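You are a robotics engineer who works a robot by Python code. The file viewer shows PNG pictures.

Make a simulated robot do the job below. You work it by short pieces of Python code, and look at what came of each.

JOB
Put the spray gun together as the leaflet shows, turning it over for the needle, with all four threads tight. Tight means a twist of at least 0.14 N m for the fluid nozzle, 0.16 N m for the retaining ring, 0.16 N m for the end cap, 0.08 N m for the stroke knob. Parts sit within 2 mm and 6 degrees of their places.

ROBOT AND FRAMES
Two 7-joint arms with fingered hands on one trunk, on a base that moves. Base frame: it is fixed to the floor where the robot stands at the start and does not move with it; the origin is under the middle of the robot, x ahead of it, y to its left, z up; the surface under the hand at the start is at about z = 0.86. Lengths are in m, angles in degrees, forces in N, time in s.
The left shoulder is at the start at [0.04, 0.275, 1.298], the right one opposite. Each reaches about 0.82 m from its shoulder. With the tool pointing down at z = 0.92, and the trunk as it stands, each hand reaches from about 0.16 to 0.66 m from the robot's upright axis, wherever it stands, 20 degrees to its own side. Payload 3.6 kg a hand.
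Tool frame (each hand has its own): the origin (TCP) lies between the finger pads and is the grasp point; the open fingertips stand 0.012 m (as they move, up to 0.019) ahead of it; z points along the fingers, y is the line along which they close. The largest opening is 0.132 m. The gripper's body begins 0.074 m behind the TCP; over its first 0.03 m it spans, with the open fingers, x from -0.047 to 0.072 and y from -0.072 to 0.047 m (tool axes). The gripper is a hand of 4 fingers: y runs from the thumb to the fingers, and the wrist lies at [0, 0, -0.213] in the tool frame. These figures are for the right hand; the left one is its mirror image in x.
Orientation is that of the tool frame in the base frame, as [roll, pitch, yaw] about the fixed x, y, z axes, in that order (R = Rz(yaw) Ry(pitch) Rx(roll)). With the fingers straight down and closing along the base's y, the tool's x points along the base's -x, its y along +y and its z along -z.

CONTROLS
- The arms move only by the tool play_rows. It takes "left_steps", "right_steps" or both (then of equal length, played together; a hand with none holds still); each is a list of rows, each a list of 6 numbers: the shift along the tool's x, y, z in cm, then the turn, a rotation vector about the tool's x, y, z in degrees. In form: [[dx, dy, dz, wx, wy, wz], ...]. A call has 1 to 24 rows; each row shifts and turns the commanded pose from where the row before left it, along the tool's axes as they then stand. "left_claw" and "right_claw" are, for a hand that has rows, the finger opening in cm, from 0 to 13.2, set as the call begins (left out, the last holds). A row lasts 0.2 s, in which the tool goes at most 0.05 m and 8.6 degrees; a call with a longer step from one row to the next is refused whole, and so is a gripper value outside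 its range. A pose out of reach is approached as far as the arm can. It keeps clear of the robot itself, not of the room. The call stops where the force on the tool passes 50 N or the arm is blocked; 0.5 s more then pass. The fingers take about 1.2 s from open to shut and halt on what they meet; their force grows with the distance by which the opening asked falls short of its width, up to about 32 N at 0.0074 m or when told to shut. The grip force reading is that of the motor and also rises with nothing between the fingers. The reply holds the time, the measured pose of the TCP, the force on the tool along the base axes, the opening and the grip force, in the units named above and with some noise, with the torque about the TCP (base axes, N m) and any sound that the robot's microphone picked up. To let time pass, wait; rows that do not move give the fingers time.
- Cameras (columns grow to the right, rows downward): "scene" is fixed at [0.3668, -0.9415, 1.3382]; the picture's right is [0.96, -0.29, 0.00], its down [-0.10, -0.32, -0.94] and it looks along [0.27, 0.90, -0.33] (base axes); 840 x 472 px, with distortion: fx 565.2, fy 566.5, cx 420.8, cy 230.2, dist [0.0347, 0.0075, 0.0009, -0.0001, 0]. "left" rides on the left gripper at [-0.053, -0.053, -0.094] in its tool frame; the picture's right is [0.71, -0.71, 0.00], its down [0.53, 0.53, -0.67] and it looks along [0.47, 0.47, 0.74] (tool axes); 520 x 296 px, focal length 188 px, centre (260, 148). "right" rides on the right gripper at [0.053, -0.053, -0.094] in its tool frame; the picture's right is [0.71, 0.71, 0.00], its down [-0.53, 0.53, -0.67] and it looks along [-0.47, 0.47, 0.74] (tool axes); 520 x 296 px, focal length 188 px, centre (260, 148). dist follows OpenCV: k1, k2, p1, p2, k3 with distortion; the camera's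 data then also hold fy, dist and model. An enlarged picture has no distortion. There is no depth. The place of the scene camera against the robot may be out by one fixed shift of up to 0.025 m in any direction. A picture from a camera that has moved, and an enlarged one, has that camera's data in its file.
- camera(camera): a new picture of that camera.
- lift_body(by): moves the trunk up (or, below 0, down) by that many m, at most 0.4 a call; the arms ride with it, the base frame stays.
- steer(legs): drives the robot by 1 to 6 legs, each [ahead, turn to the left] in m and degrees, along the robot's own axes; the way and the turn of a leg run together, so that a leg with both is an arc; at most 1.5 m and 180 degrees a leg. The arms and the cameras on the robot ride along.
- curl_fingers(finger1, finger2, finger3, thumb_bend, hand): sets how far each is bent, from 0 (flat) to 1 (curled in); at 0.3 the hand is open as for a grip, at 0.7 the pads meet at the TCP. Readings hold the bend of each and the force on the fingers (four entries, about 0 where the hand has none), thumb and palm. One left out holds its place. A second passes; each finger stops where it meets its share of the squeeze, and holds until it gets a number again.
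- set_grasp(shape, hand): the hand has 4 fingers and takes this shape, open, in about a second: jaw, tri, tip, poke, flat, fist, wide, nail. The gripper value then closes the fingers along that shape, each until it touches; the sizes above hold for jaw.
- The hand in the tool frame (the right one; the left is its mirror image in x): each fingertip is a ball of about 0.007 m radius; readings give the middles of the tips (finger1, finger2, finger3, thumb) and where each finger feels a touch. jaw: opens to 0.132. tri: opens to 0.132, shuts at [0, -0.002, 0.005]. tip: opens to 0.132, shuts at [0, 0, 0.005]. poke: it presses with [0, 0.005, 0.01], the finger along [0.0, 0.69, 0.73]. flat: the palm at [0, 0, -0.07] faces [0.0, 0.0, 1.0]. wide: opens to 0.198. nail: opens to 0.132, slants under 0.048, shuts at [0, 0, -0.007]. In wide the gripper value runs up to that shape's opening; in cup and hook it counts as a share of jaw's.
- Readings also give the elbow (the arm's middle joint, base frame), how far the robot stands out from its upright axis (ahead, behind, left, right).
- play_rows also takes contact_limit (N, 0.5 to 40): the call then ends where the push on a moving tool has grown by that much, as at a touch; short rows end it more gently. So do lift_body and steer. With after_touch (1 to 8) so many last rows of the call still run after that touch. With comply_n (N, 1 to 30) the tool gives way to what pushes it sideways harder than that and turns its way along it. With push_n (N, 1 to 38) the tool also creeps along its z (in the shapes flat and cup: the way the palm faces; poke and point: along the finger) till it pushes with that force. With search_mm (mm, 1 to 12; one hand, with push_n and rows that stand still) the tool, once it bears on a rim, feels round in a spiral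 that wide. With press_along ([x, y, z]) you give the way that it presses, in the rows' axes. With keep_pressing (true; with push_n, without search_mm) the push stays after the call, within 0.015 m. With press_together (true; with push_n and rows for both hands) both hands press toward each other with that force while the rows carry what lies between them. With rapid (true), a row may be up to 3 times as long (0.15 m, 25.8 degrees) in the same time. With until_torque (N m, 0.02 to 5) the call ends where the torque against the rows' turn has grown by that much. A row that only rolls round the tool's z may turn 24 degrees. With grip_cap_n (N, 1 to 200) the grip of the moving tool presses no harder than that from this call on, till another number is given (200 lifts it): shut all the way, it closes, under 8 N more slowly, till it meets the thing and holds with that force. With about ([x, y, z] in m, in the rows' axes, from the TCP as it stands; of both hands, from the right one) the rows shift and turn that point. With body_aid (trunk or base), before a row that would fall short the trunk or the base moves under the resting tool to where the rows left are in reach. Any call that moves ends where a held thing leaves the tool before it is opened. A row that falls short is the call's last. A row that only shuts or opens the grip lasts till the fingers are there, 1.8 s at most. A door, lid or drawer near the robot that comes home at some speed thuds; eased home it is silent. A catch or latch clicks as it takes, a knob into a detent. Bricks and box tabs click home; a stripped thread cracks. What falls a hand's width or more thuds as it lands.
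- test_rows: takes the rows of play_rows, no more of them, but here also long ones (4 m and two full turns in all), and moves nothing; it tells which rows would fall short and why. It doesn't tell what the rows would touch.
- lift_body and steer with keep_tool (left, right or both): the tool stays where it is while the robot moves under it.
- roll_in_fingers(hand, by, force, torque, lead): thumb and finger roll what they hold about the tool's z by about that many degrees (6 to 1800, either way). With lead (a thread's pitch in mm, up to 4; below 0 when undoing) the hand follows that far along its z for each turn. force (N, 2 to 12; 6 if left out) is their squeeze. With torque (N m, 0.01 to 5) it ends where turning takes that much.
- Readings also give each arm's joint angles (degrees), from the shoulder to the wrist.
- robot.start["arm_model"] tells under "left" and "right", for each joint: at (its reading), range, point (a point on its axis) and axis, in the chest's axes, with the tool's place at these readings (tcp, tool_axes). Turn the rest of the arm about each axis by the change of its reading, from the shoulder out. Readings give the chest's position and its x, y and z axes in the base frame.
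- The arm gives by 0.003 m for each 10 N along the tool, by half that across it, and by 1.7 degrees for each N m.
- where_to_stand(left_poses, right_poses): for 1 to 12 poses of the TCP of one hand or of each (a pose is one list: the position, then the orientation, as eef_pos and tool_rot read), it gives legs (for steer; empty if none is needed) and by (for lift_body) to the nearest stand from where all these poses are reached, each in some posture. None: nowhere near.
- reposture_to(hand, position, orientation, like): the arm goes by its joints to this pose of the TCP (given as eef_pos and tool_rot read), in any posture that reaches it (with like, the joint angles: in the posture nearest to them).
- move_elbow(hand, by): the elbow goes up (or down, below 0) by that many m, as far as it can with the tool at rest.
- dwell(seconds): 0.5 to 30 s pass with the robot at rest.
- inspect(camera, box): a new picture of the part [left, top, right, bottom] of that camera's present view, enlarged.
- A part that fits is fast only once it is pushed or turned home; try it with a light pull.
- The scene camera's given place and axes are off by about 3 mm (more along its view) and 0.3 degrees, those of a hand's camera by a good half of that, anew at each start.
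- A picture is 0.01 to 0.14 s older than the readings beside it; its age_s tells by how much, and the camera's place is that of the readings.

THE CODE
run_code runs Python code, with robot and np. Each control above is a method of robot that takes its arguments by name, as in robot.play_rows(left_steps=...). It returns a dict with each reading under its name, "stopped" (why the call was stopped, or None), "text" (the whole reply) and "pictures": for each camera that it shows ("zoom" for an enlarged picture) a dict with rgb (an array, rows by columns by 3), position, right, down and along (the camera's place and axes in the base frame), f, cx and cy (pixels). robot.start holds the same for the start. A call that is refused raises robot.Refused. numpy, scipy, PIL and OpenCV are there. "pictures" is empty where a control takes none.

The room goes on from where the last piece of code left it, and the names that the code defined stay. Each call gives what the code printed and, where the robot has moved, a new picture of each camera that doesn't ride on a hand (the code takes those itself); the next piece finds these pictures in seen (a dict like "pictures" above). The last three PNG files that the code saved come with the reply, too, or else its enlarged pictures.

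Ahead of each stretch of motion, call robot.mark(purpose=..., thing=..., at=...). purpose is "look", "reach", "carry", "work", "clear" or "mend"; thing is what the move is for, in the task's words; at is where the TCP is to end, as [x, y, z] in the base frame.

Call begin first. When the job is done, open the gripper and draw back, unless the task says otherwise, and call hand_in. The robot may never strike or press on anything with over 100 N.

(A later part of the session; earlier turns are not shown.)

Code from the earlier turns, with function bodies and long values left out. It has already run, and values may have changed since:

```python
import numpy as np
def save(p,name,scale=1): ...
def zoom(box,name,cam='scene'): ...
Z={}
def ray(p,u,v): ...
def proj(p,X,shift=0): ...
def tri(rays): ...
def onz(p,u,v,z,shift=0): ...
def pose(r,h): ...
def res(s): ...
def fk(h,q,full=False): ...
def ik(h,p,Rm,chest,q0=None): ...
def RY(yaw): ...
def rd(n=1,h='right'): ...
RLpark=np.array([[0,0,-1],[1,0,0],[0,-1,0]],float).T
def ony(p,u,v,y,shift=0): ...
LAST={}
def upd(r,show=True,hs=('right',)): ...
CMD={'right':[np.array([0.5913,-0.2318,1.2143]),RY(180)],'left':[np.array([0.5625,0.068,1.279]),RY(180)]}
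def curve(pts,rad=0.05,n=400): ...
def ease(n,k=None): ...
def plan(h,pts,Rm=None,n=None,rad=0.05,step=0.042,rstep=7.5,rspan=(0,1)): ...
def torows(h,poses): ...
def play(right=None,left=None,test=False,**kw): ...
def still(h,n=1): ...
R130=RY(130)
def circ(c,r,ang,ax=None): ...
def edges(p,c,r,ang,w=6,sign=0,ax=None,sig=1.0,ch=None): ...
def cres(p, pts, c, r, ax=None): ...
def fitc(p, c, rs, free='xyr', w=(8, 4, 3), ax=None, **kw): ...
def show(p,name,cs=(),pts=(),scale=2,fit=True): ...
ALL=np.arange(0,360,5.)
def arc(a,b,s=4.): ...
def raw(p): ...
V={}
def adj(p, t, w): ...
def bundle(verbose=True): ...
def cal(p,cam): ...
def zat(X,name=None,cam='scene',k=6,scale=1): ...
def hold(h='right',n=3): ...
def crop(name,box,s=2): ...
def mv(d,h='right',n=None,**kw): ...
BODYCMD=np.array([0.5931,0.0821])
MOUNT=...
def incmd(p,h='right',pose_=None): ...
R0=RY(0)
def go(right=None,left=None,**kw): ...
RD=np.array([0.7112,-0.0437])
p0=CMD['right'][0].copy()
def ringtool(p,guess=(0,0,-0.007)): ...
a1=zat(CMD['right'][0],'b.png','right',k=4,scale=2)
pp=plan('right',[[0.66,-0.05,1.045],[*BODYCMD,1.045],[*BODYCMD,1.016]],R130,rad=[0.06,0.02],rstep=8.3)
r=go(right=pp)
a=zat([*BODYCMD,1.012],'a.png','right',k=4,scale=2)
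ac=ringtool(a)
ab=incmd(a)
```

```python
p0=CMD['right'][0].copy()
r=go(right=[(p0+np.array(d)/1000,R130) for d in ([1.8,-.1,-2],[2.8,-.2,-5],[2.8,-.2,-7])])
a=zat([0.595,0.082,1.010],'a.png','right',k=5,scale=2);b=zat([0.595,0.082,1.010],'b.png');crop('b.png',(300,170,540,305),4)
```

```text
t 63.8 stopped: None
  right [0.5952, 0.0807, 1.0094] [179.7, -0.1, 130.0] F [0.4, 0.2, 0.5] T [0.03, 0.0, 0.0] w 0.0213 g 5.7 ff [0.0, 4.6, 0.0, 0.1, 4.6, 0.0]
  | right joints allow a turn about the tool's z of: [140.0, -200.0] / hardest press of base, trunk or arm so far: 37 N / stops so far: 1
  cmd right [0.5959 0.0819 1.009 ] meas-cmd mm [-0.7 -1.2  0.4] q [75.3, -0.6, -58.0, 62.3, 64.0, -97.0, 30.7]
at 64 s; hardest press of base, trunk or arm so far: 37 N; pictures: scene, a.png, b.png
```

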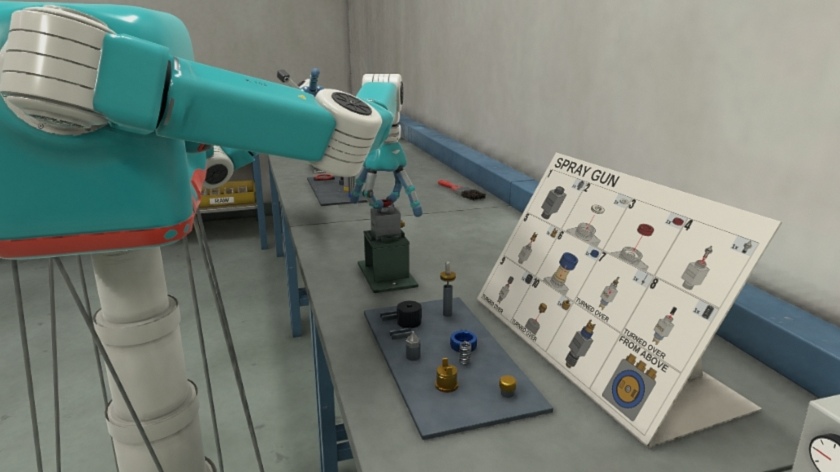

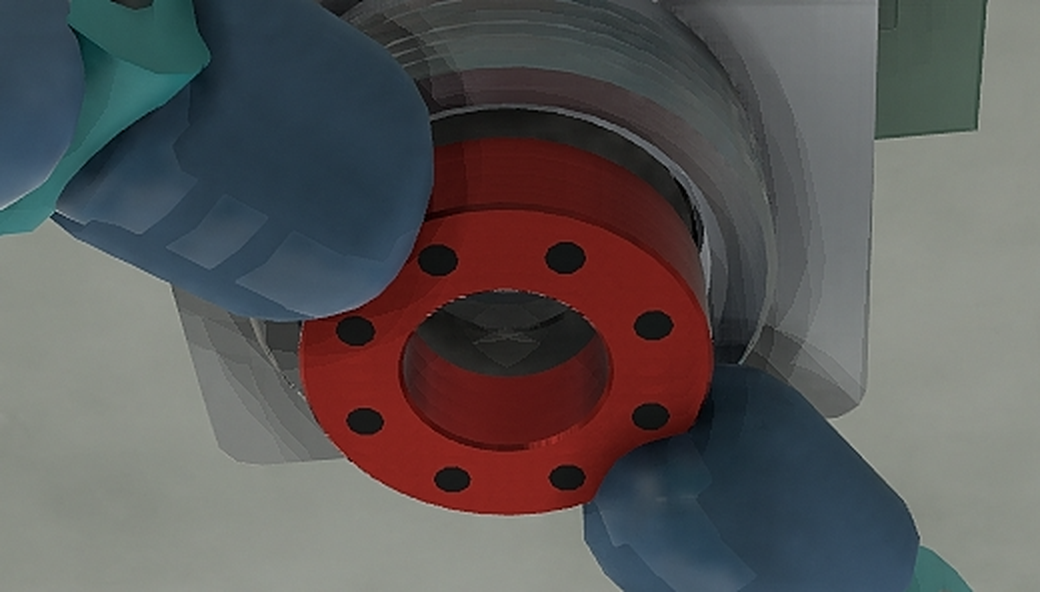

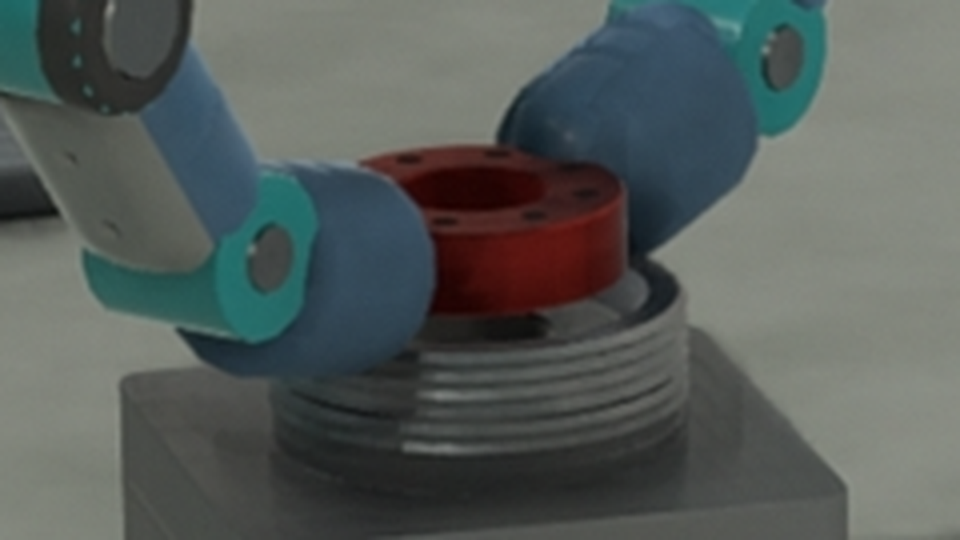

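```python
p0=CMD['right'][0].copy()+[0.0003,0.0002,0]
r=go(right=[(p0+[0,0,-z/1000],R130) for z in (0.8,1.2,1.2,1.2,1.2,1.2)],push_n=2)
print(r.get('right_mean force'),r.get('right_touch'))
CMD['right']=[np.array([p0[0],p0[1],r['right_eef_pos'][2]]),R130]
a=zat([0.595,0.082,1.010],'a.png','right',k=5,scale=2);b=zat([0.595,0.082,1.010],'b.png');crop('b.png',(300,170,540,305),4)
```

```text
t 65.1 stopped: None
  right [0.5952, 0.0823, 1.0071] [179.7, 0.0, 130.0] F [0.5, -0.6, 1.7] T [-0.02, -0.01, 0.02] w 0.0215 g 5.9 ff [0.0, 6.0, 0.1, 0.0, 6.3, 0.0]
  | right joints allow a turn about the tool's z of: [140.0, -200.0] / hardest press of base, trunk or arm so far: 37 N / stops so far: 1
  cmd right [0.5952 0.0823 1.0071] meas-cmd mm [0. 0. 0.] q [75.3, -0.7, -58.1, 61.8, 63.8, -96.8, 30.5]
[0.45, -0.74, 2.2] [None, [-0.0003, 0.0118, -0.0048], None, [0.0, -0.0139, -0.006]]
at 65 s; hardest press of base, trunk or arm so far: 37 N; pictures: scene, a.png, b.png
```

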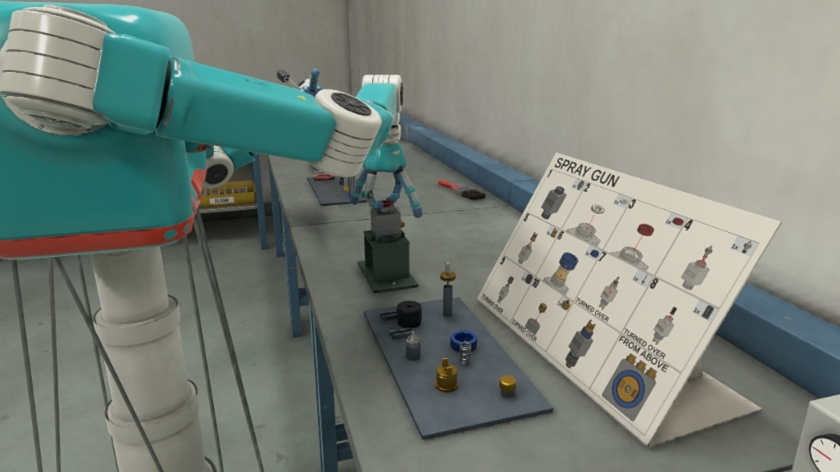

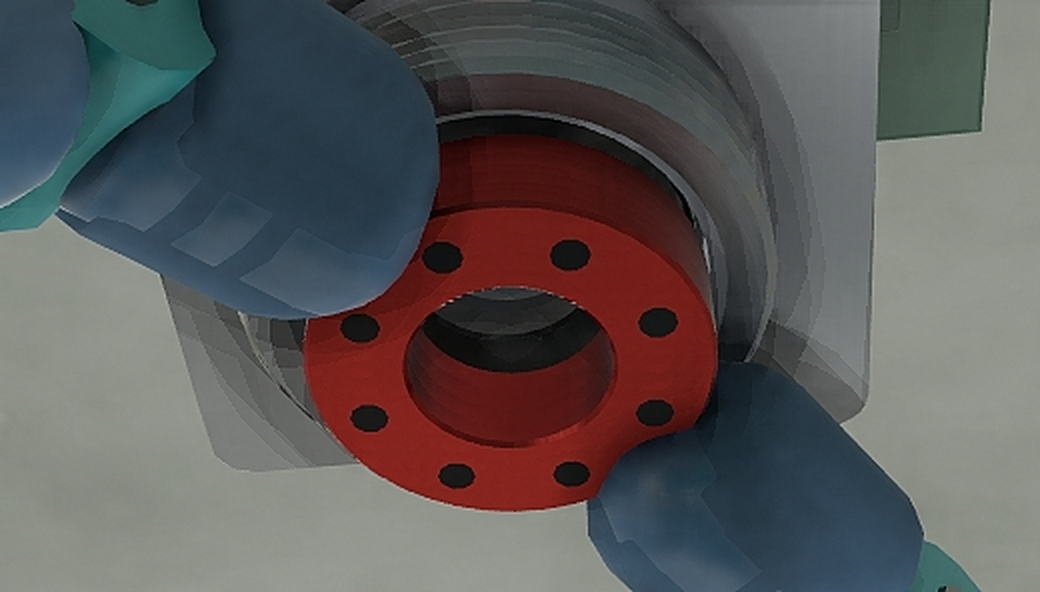

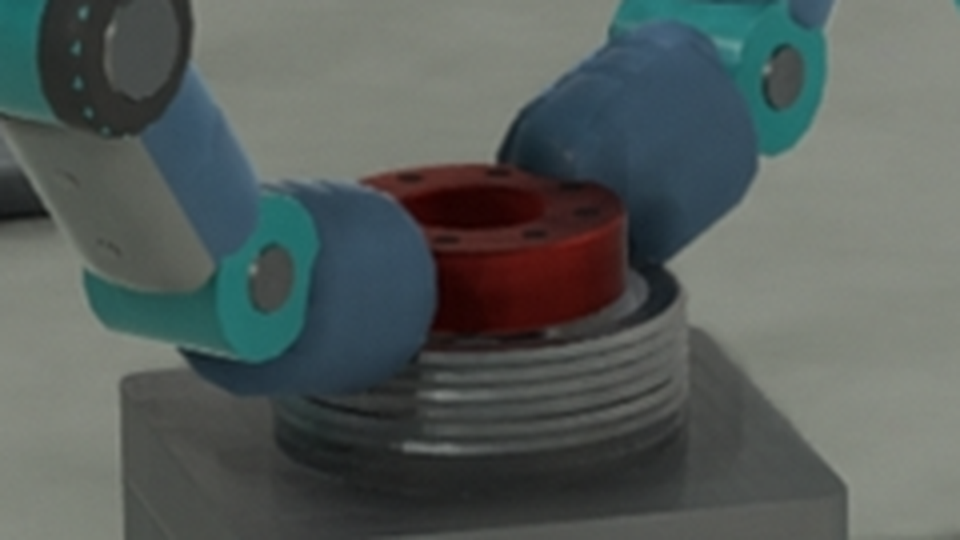

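```python
robot.mark(purpose='clear',thing='red air baffle ring',at=[0.596,0.082,1.035])
p0=CMD['right'][0].copy()
r=go(right=[(p0+[0,0,z/1000],R130) for z in (0.2,0.4,0.6,3,12,26)],right_claw=3.5)
a=zat([0.595,0.082,1.008],'a.png','right',k=5,scale=2);b=zat([0.595,0.082,1.010],'b.png');crop('b.png',(300,170,540,305),4)
Z['seat_r']=incmd(a);Z['seat_s']=b
```

```text
t 68.0 stopped: None
  right [0.5949, 0.0817, 1.0337] [179.7, 0.0, 130.0] F [-0.4, 1.1, -0.3] T [-0.01, 0.01, 0.04] w 0.0351 g 0.0 ff [0.0, 0.0, 0.0, 0.0, 0.1, 0.1]
  | right joints allow a turn about the tool's z of: [140.0, -200.0] / hardest press of base, trunk or arm so far: 37 N / stops so far: 1
  cmd right [0.5962 0.0821 1.0331] meas-cmd mm [-1.3 -0.4  0.6] q [77.4, -0.2, -56.2, 63.0, 65.1, -99.4, 31.2]
at 68 s; hardest press of base, trunk or arm so far: 37 N; pictures: scene, a.png, b.png
```

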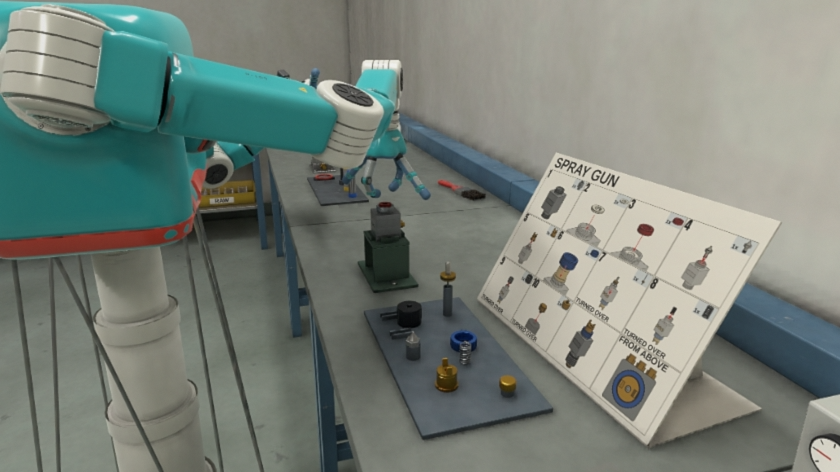

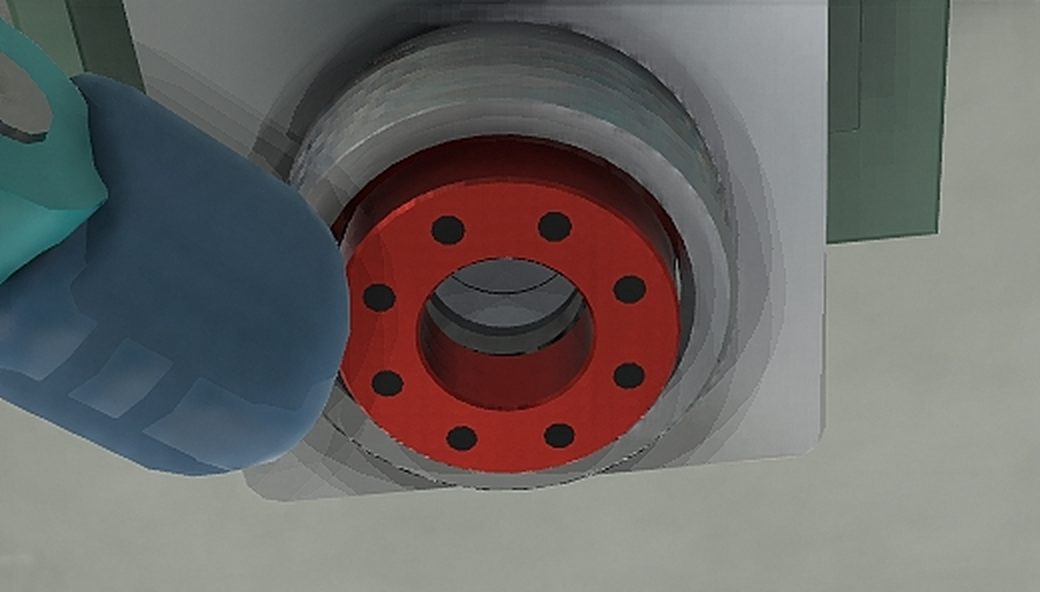

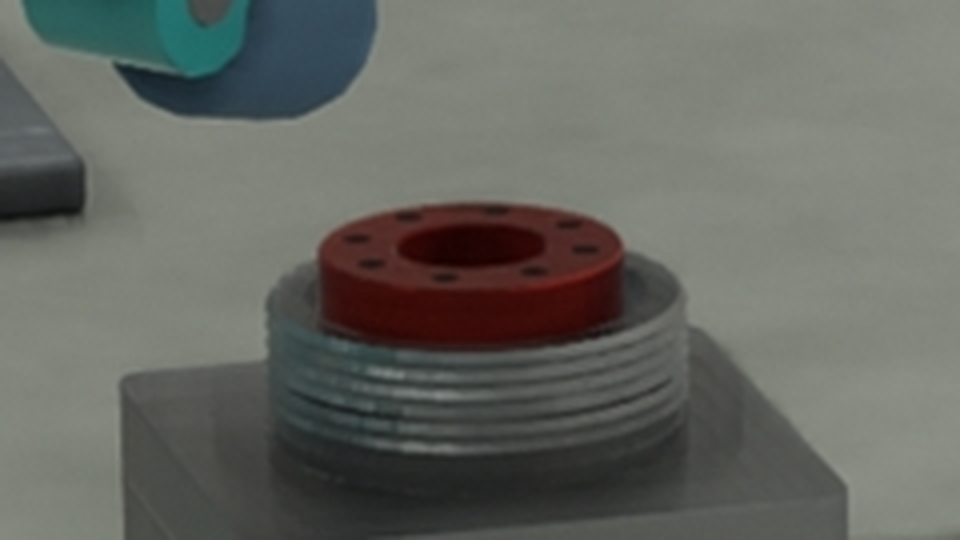

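```python
sr=Z['seat_r'];ss=Z['seat_s']
X,e=tri([ray(sr,506/2,332/2),ray(ss,300+472/4,170+245/4)]);print(X,e)
cR,_=fitc(sr,X,[(0.0124,0,arc(-130,130),0),(0.0063,0,arc(100,260),0)],w=(6,3,2))
cS,_=fitc(ss,X,[(0.0124,0,arc(-10,170),0),(0.0063,0,ALL,0)],free='xzr',w=(3,2))
NZ=np.array([0.5599,-0.2405])
r2=cal(V['r2a'][0],'right')
for uv in [(882,60),(927,75),(941,135),(905,182),(861,167),(846,109)]:
    d=onz(r2,uv[0]/2,uv[1]/2,0.898)[:2]-onz(r2,893/2,122/2,0.898)[:2];print(np.round(np.degrees(np.arctan2(d[1],d[0]))%60,1),np.linalg.norm(d))
```

```text
[0.5948 0.082  1.012 ] [np.float64(0.00023304890005014145), np.float64(0.00023304890005013828)]
fit [ 595.39   82.01 1012.03] r [12.45  6.4 ] med px 0.31 n 96
fit [ 594.5    82.03 1011.84] r [12.12  6.01] med px 0.04 n 117
58.9 0.01084808700326172
4.6 0.01052448890292899
2.5 0.010517791860164355
0.4 0.01102413361076405
5.1 0.010324115907217065
2.2 0.010217032957419861
at 68 s; hardest press of base, trunk or arm so far: 37 N; pictures: none, as the robot has not moved
```

```python
BODYCMD=np.array([0.5955,0.0821])
robot.mark(purpose='reach',thing='fluid nozzle',at=[*NZ,0.899])
upd(robot.set_grasp(shape='jaw',hand='right'))
R227=RY(227)
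pp=plan('right',[[0.59,0.04,1.045],[*NZ,1.03],[*NZ,0.925]],R227,rad=[0.03,0.09],step=0.045,rspan=(0,0.9));print(len(pp))
r=go(right=pp,right_claw=4.0,grip_cap_n=200)
print(r['right_fingertips'])
a=zat([*NZ,0.905],'a.png','right',k=3,scale=2);b=zat([*NZ,0.905],'b.png',scale=1.5)
```

```text
t 68.9 stopped: None
  right [0.5948, 0.0818, 1.0335] [179.7, 0.0, 130.0] F [-0.1, 0.5, -0.9] T [-0.01, 0.02, 0.01] w 0.1286 g 0.0 ff [0.0, 0.1, 0.1, 0.0, 0.1, 0.1]
  | hardest press of base, trunk or arm so far: 37 N / stops so far: 1
18
t 72.9 stopped: None
  right [0.5596, -0.2404, 0.9226] [179.5, 0.2, -132.7] F [0.0, -0.3, -0.8] T [-0.01, 0.0, -0.02] w 0.0401 g 0.1 ff [0.0, 0.1, 0.1, 0.0, 0.0, 0.0]
  | right joints allow a turn about the tool's z of: [270.0, -100.0] / hardest press of base, trunk or arm so far: 37 N / stops so far: 1
  cmd right [ 0.5599 -0.2405  0.925 ] meas-cmd mm [-0.3  0.1 -2.4] q [51.2, 53.0, -64.2, 107.3, 68.8, -83.5, -75.3]
[[0.0276, -0.0005, 0.0054], [-0.0001, 0.0258, 0.0048], [-0.026, 0.0003, 0.0051], [0.0002, -0.0273, 0.0051]]
at 73 s; hardest press of base, trunk or arm so far: 37 N; pictures: scene, a.png, b.png
```

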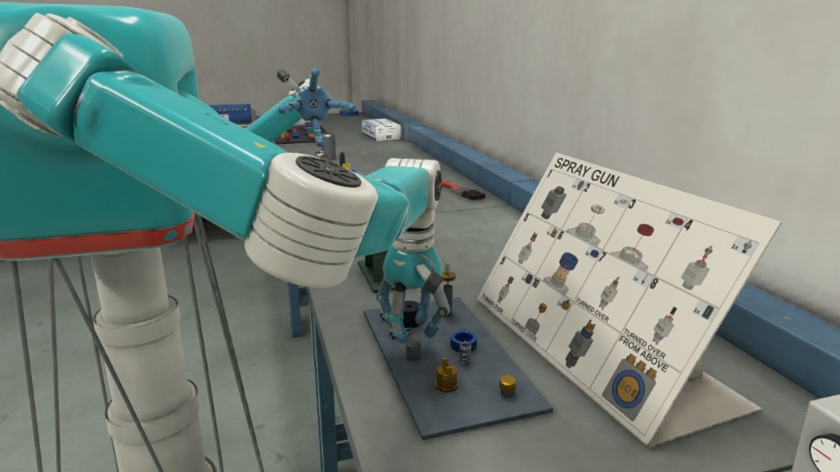

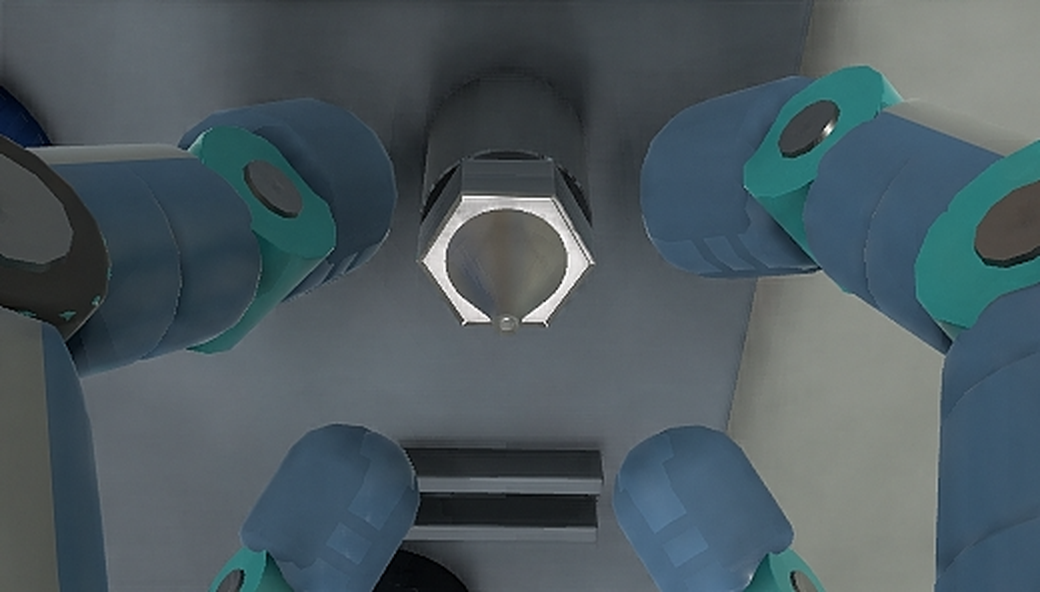

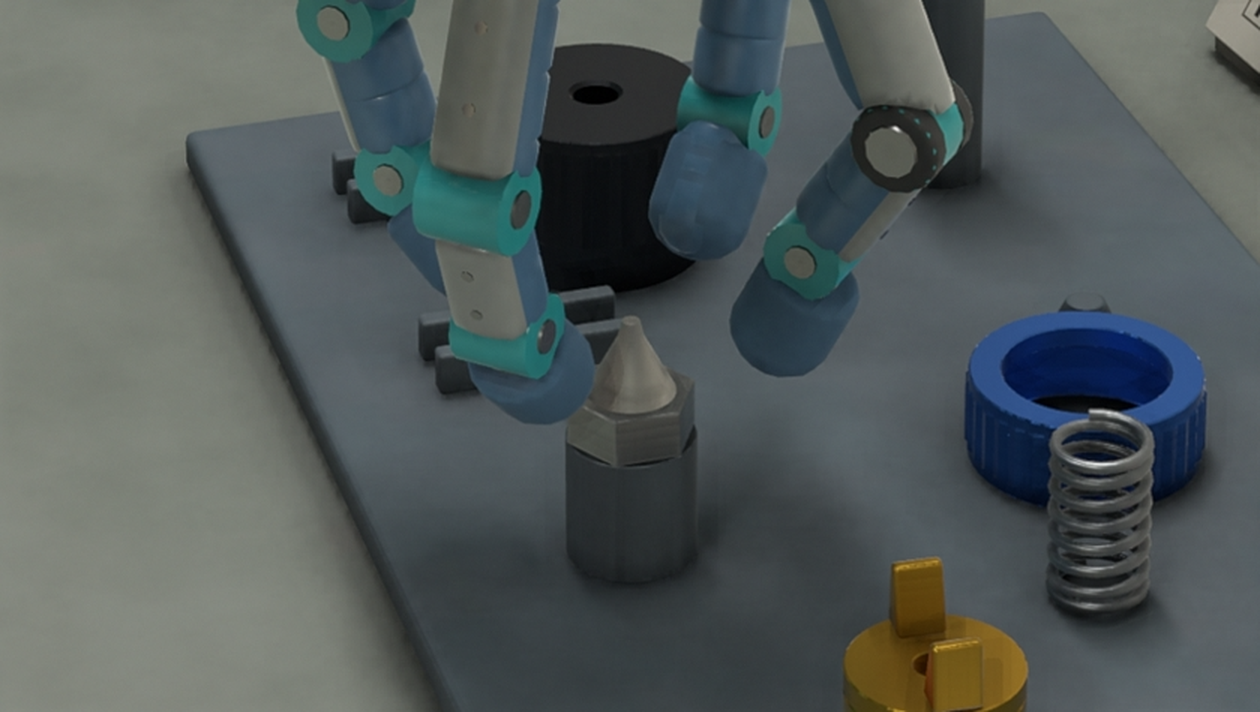

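```python
def syncR(h='right'): CMD[h][1]=pose(LAST,h)[1]
syncR()
ac=incmd(a);P,R=CMD['right']
print('tool axis px',proj(ac,P+R@[0,0,0.005])*2,proj(ac,P+R@[0,0,0.025])*2)
T=[P+R@np.array(t) for t in LAST['right_fingertips']];print([proj(ac,t)*2 for t in T])
Xt,e=tri([ray(ac,507/2,323/2),ray(b,630/1.5,320/1.5)]);print('tip',Xt,e)
Xc,e=tri([ray(ac,507/2,261/2),ray(b,631/1.5,393/1.5)]);print('hex top',Xc,e)
fitc(ac,Xc,[(0.007,0,arc(150,390),0)],w=(5,3,2))
for nm,uv in [('hex front top',(617,426)),('hex front bottom',(617,465)),('holder bottom',(630,581))]:
    print(nm,ony(b,uv[0]/1.5,uv[1]/1.5,Xc[1]-0.0092))
show(ac,'a.png',pts=T)
```

```text
tool axis px [506.2707 367.924 ] [506.2518 268.7617]
[array([700.7047, 204.7638]), array([656.8402, 489.5075]), array([356.3423, 489.6995]), array([311.5278, 210.2788])]
tip [ 0.5598 -0.2409  0.9121] [np.float64(7.730323165591535e-05), np.float64(7.730323165569853e-05)]
hex top [ 0.5599 -0.2405  0.8983] [np.float64(0.00023945195483840364), np.float64(0.00023945195483834436)]
fit [ 559.76 -240.05  898.29] r [7.59] med px 0.02 n 60
hex front top [ 0.5552 -0.2497  0.8981]
hex front bottom [ 0.5551 -0.2497  0.8908]
holder bottom [ 0.5572 -0.2497  0.8685]
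at 73 s; hardest press of base, trunk or arm so far: 37 N; pictures: a.png
```

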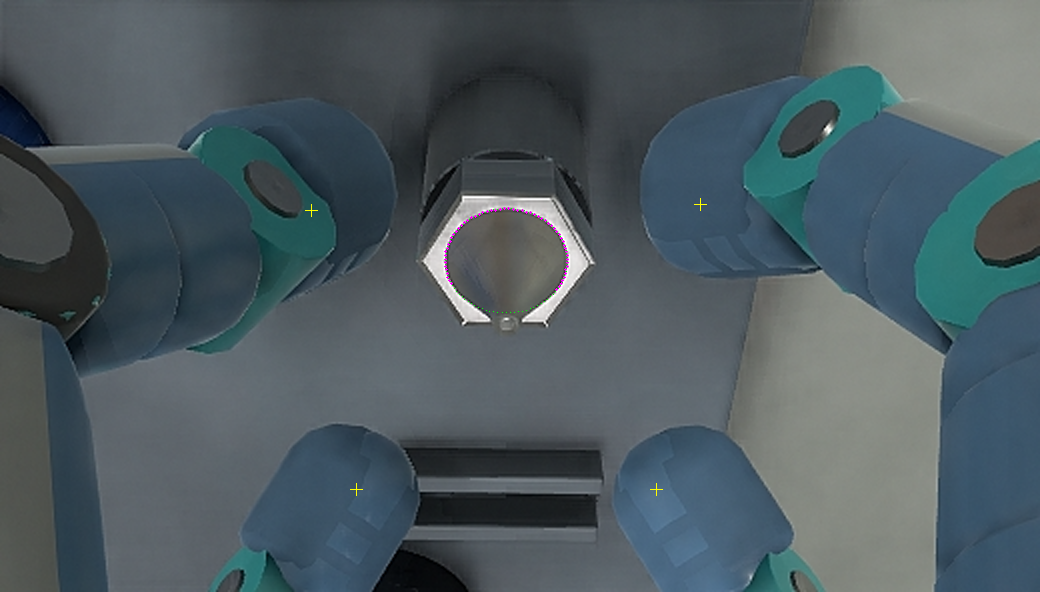

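```python
MOUNT['right']['position']=MOUNT['right']['position']-0.0012*MOUNT['right']['right']
ac=incmd(a);cN,_=fitc(ac,Xc,[(0.007,0,arc(150,390),0)],w=(5,3,2))
print([proj(b,t-[0,0,0.007])*1.5 for t in T])
NZ=cN[:2].copy()
r=go(right=plan('right',[*NZ,0.9005],R227,step=0.01))
print(r['right_fingertips'])
a=zat([*NZ,0.898],'a.png','right',k=3,scale=2);b=zat([*NZ,0.898],'b.png',scale=1.5)
T=[CMD['right'][0]+CMD['right'][1]@np.array(t) for t in LAST['right_fingertips']]
ac=incmd(a);fitc(ac,Xc,[(0.007,0,arc(150,390),0)],w=(5,3,2));show(ac,'a.png',pts=T);show(b,'b.png',pts=T,scale=1.5)
```

```text
fit [ 560.96 -240.02  898.29] r [7.58] med px 0.07 n 60
[array([553.5402, 395.3035]), array([491.0906, 276.7388]), array([697.8991, 243.7293]), array([779.3324, 353.6269])]
t 74.0 stopped: None
  right [0.5603, -0.2393, 0.8986] [-179.7, -0.1, -133.2] F [-0.8, -0.3, 0.3] T [0.0, -0.01, -0.04] w 0.0401 g 0.0 ff [0.0, 0.0, 0.1, 0.1, 0.1, 0.1]
  | right joints allow a turn about the tool's z of: [270.0, -100.0] / hardest press of base, trunk or arm so far: 37 N / stops so far: 1
  cmd right [ 0.561  -0.24    0.9005] meas-cmd mm [-0.7  0.7 -1.9] q [49.7, 51.2, -65.8, 104.8, 65.8, -81.7, -75.2]
[[0.0276, -0.0005, 0.0054], [-0.0001, 0.0258, 0.0048], [-0.026, 0.0003, 0.0051], [0.0002, -0.0273, 0.0051]]
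fit [ 559.78 -240.31  898.29] r [7.82] med px 0.72 n 36
at 74 s; hardest press of base, trunk or arm so far: 37 N; pictures: scene, a.png, b.png
```

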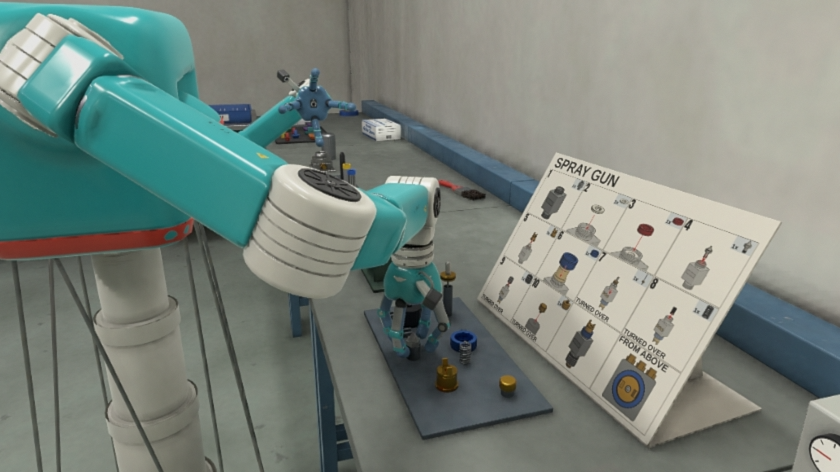

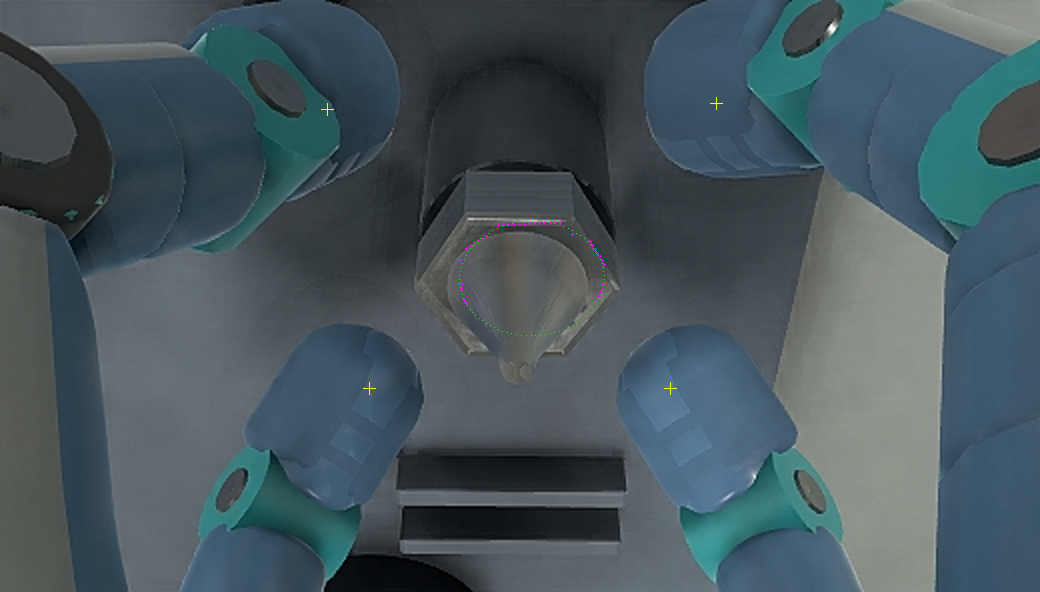

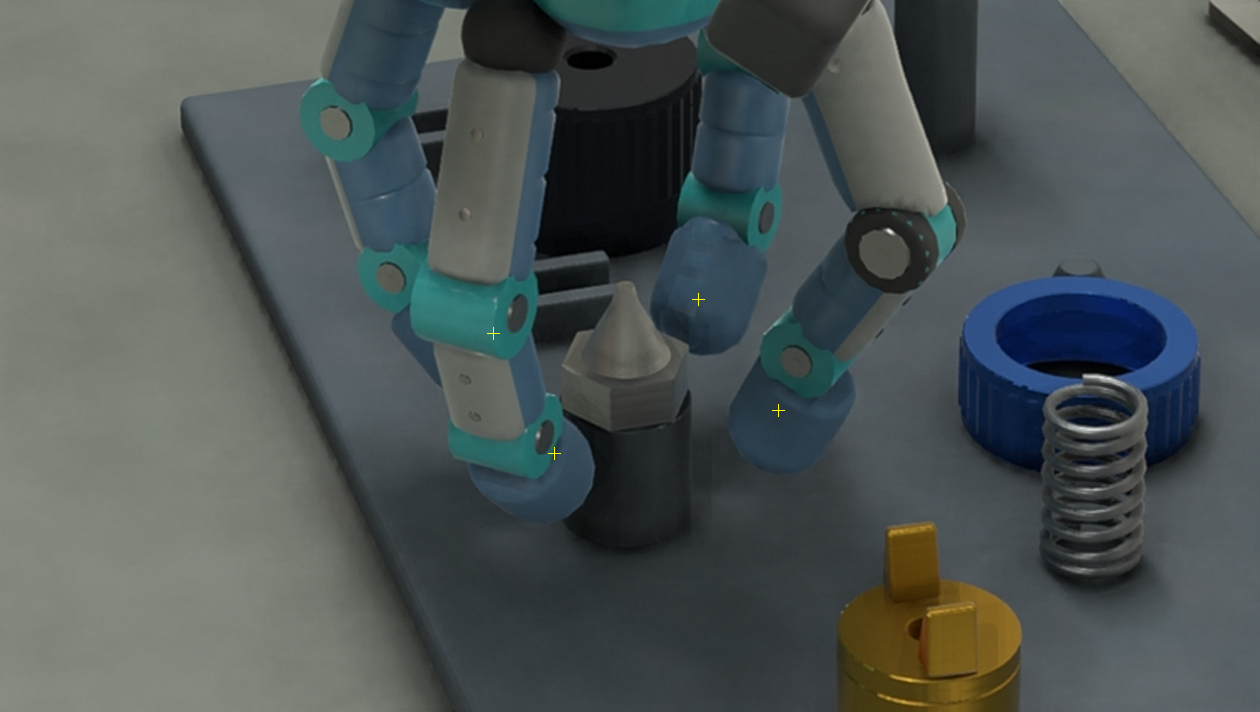

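```python
p0=CMD['right'][0].copy()+[0,0,0.002]
r=go(right=[(p0,R227)]*3,right_claw=0,grip_cap_n=16)
print(r.get('right_mean force'),r['right_fingertips'],r.get('right_touch'))
robot.mark(purpose='carry',thing='fluid nozzle',at=[*BODYCMD,1.03])
r=go(right=[(p0+[0,0,z],R227) for z in (0.003,0.009,0.018,0.027,0.033)],contact_limit=12)
print(r['right_fingertips'],r.get('right_touch'))
a=zat(CMD['right'][0],'a.png','right',k=3,scale=2);b=zat(CMD['right'][0]-[0,0,0.02],'b.png',scale=1.5)
```

```text
t 75.1 stopped: None
  right [0.5607, -0.2405, 0.9014] [-179.6, 0.0, -133.2] F [0.1, 0.4, 1.4] T [-0.02, -0.03, 0.02] w 0.0147 g 0.1 ff [1.1, 0.5, 1.4, 0.0, 1.7, 0.0]
  | right joints allow a turn about the tool's z of: [270.0, -100.0] / hardest press of base, trunk or arm so far: 37 N / stops so far: 1
  cmd right [ 0.561  -0.24    0.9025] meas-cmd mm [-0.3 -0.5 -1.1] q [49.7, 51.5, -65.7, 105.2, 65.9, -81.9, -75.1]
[0.39, -0.03, -0.01] [[0.0161, -0.0002, 0.0057], [0.0, 0.017, 0.005], [-0.0163, 0.0, 0.0058], [0.0001, -0.0146, 0.0059]] [[0.0101, -0.0012, 0.0067], [-0.0011, 0.0109, 0.0056], [-0.0103, 0.0007, 0.007], [0.0003, -0.0101, 0.0062]]
t 76.8 stopped: None
  right [0.561, -0.2396, 0.9349] [-179.6, 0.1, -133.2] F [0.3, 0.2, -0.9] T [0.04, 0.0, 0.01] w 0.0147 g 11.6 ff [10.7, 10.1, 10.9, 0.0, 10.5, 0.0]
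  | right joints allow a turn about the tool's z of: [260.0, -100.0] / hardest press of base, trunk or arm so far: 37 N / stops so far: 1
  cmd right [ 0.561  -0.24    0.9355] meas-cmd mm [ 0.   0.4 -0.6] q [52.1, 53.3, -63.7, 108.4, 69.2, -85.1, -73.8]
[[0.0134, 0.0005, 0.0052], [0.0003, 0.0144, 0.0048], [-0.0145, 0.0001, 0.0058], [-0.0002, -0.0145, 0.0051]] [[0.0095, -0.0005, 0.0045], [0.0001, 0.01, 0.0046], [-0.0103, 0.0009, 0.0056], [0.001, -0.01, 0.0049]]
at 77 s; hardest press of base, trunk or arm so far: 37 N; pictures: scene, a.png, b.png
```

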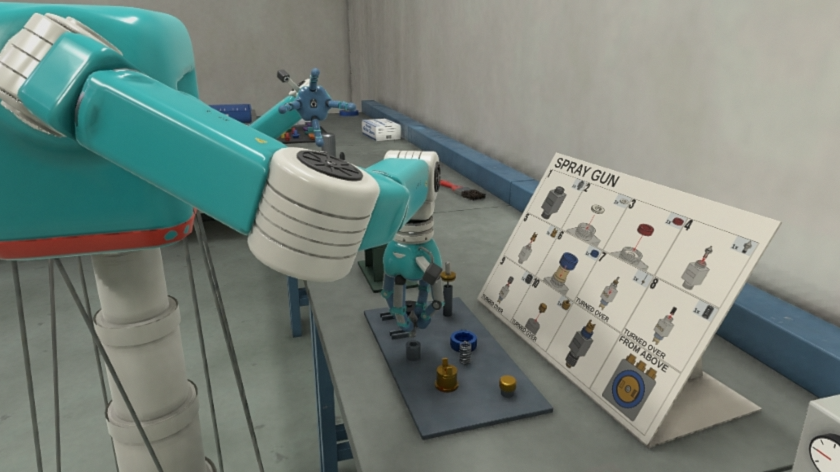

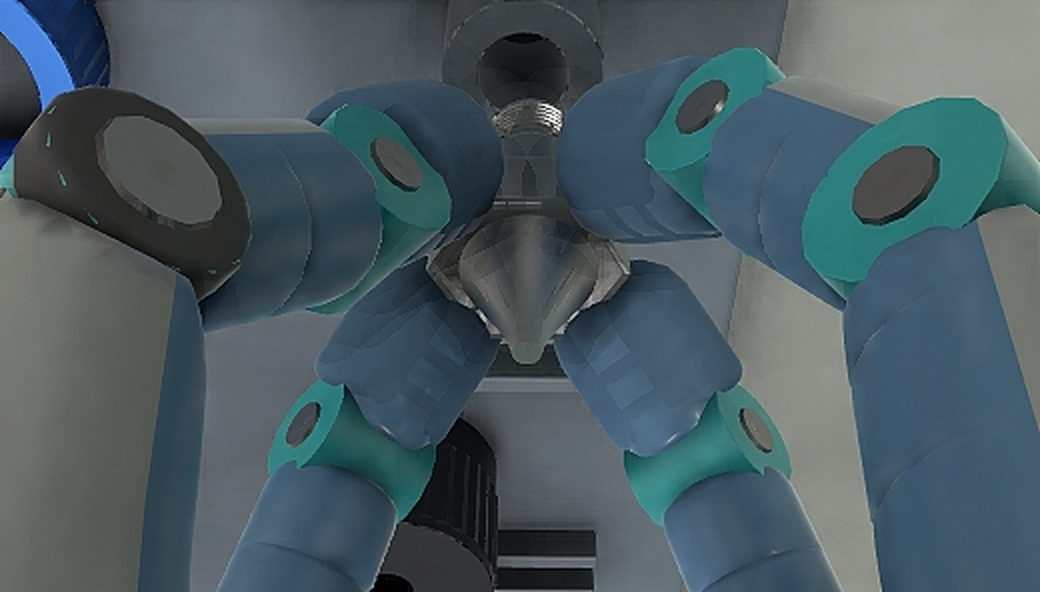

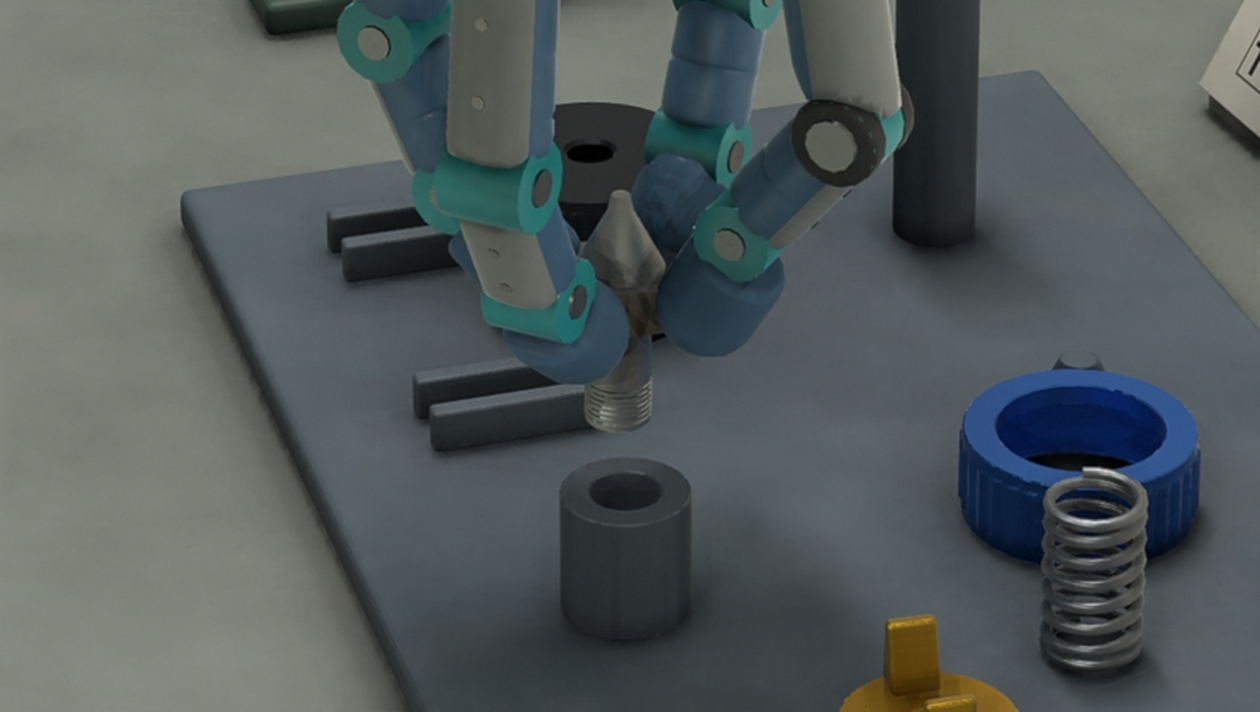

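```python
R317=RY(317);syncR()
pp=plan('right',[[*NZ,1.075],[*BODYCMD,1.075],[*BODYCMD,1.048]],R317,rad=[0.11,0.025],step=0.045,rspan=(0.05,0.9));print(len(pp))
r=go(right=pp)
print(r.get('right_touch'))
def look(z,kr=4,crp=(300,140,540,305)):
    a=zat([0.595,0.082,z],'a.png','right',k=kr,scale=2);b=zat([0.595,0.082,1.010],'b.png');crop('b.png',crp,960/(crp[2]-crp[0]));c=zat([0.595,0.082,z],'c.png','left',scale=2);return a,b,c
a,b,c=look(1.025,crp=(280,70,560,290))
```

```text
18
t 80.9 stopped: None
  right [0.5937, 0.0836, 1.0462] [179.9, 0.1, -43.0] F [0.6, -0.4, -0.4] T [-0.01, 0.0, -0.01] w 0.0146 g 11.0 ff [10.7, 10.0, 10.7, 0.0, 10.3, 0.1]
  | right joints allow a turn about the tool's z of: [330.0, -20.0] / hardest press of base, trunk or arm so far: 37 N / stops so far: 1
  cmd right [0.5955 0.0821 1.048 ] meas-cmd mm [-1.8  1.5 -1.8] q [85.8, 4.0, -67.5, 63.4, 80.0, -92.2, -152.9]
[[0.01, -0.0005, 0.0055], [-0.0007, 0.01, 0.0055], [-0.0099, 0.0004, 0.0064], [0.0012, -0.01, 0.0055]]
at 81 s; hardest press of base, trunk or arm so far: 37 N; pictures: scene, a.png, b.png, c.png
```

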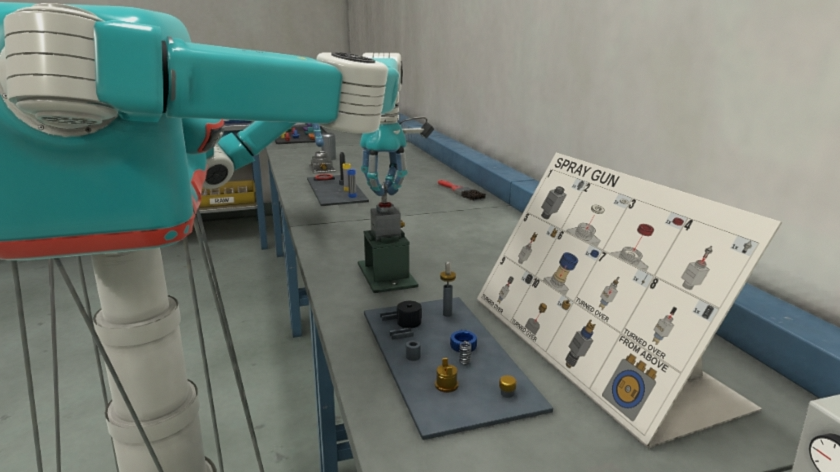

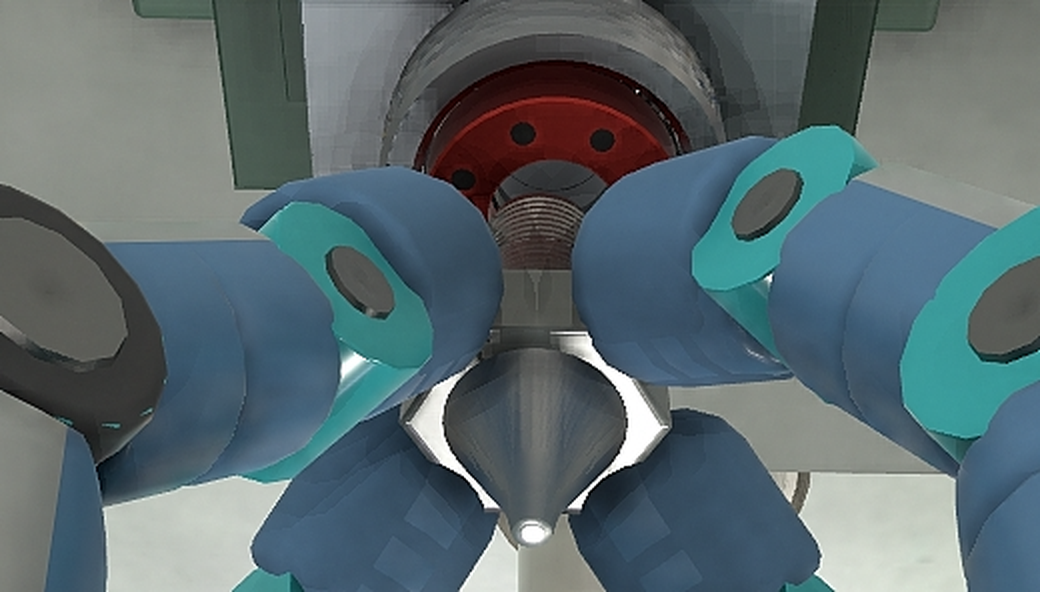

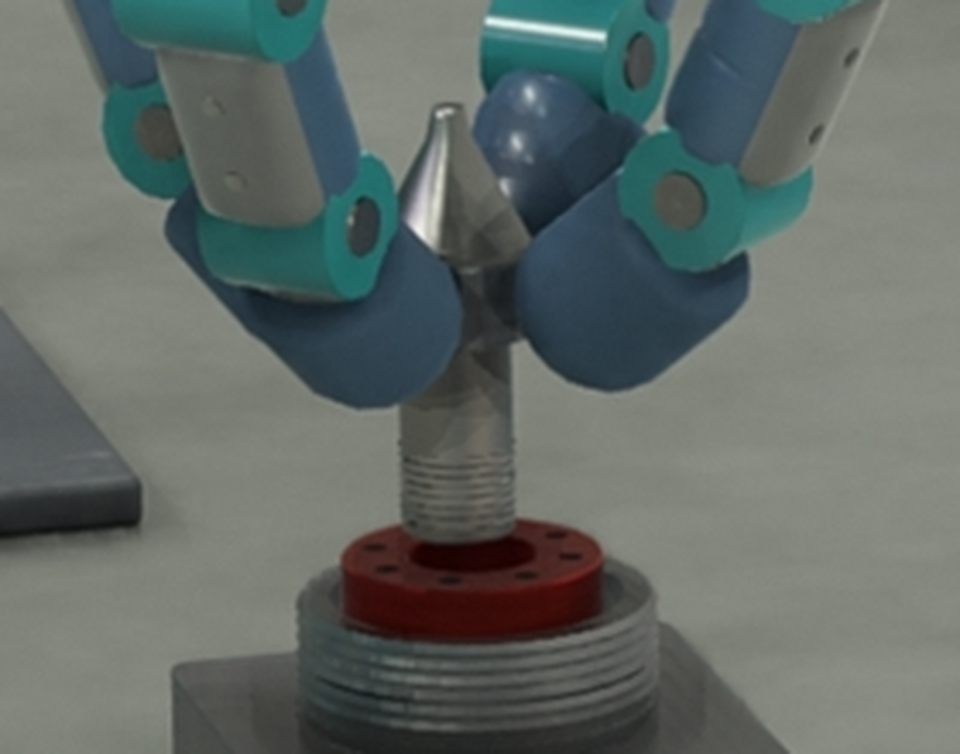

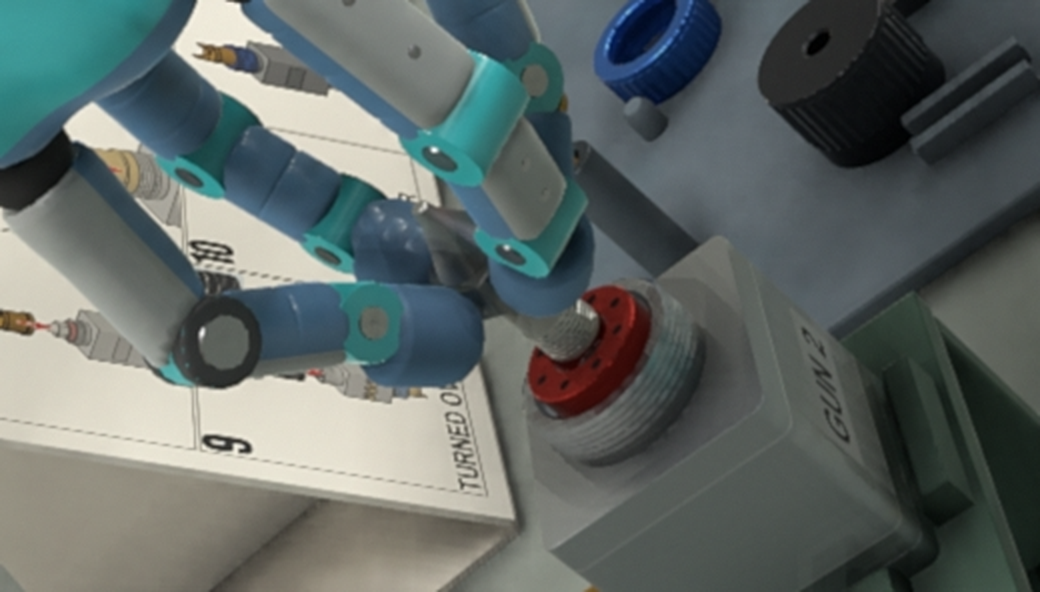

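```python
p0=CMD['right'][0].copy()+[0.0012,-0.00135,0]
r=go(right=[(p0+[0,0,-z/1000],R317) for z in (0.3,1,3,6,9,12,15,17,19)],contact_limit=3)
a,b,c=look(1.02,crp=(280,70,560,290))
```

```text
t 82.9 stopped: stopped in row 8 (right hand): the force on the tool changed by as much as was asked; the commanded pose now lies on the row's line, as far along as the tool got
  right [0.5964, 0.0809, 1.0333] [179.9, 0.1, -43.0] F [0.7, 0.0, -0.5] T [0.04, 0.03, 0.01] w 0.0145 g 11.4 ff [11.1, 10.4, 11.2, 0.1, 11.3, 0.0]
  | right joints allow a turn about the tool's z of: [330.0, -10.0] / hardest press of base, trunk or arm so far: 37 N / stops so far: 1 / stopped in row 8 (right hand): the force on the tool changed by as much as was asked; the commanded pose now lies on the row's line, as far along as the tool got
  cmd right [0.5964 0.0809 1.0333] meas-cmd mm [0. 0. 0.] q [84.7, 3.8, -68.1, 63.0, 79.2, -91.3, -153.3]
at 83 s; hardest press of base, trunk or arm so far: 37 N; pictures: scene, a.png, b.png, c.png
```

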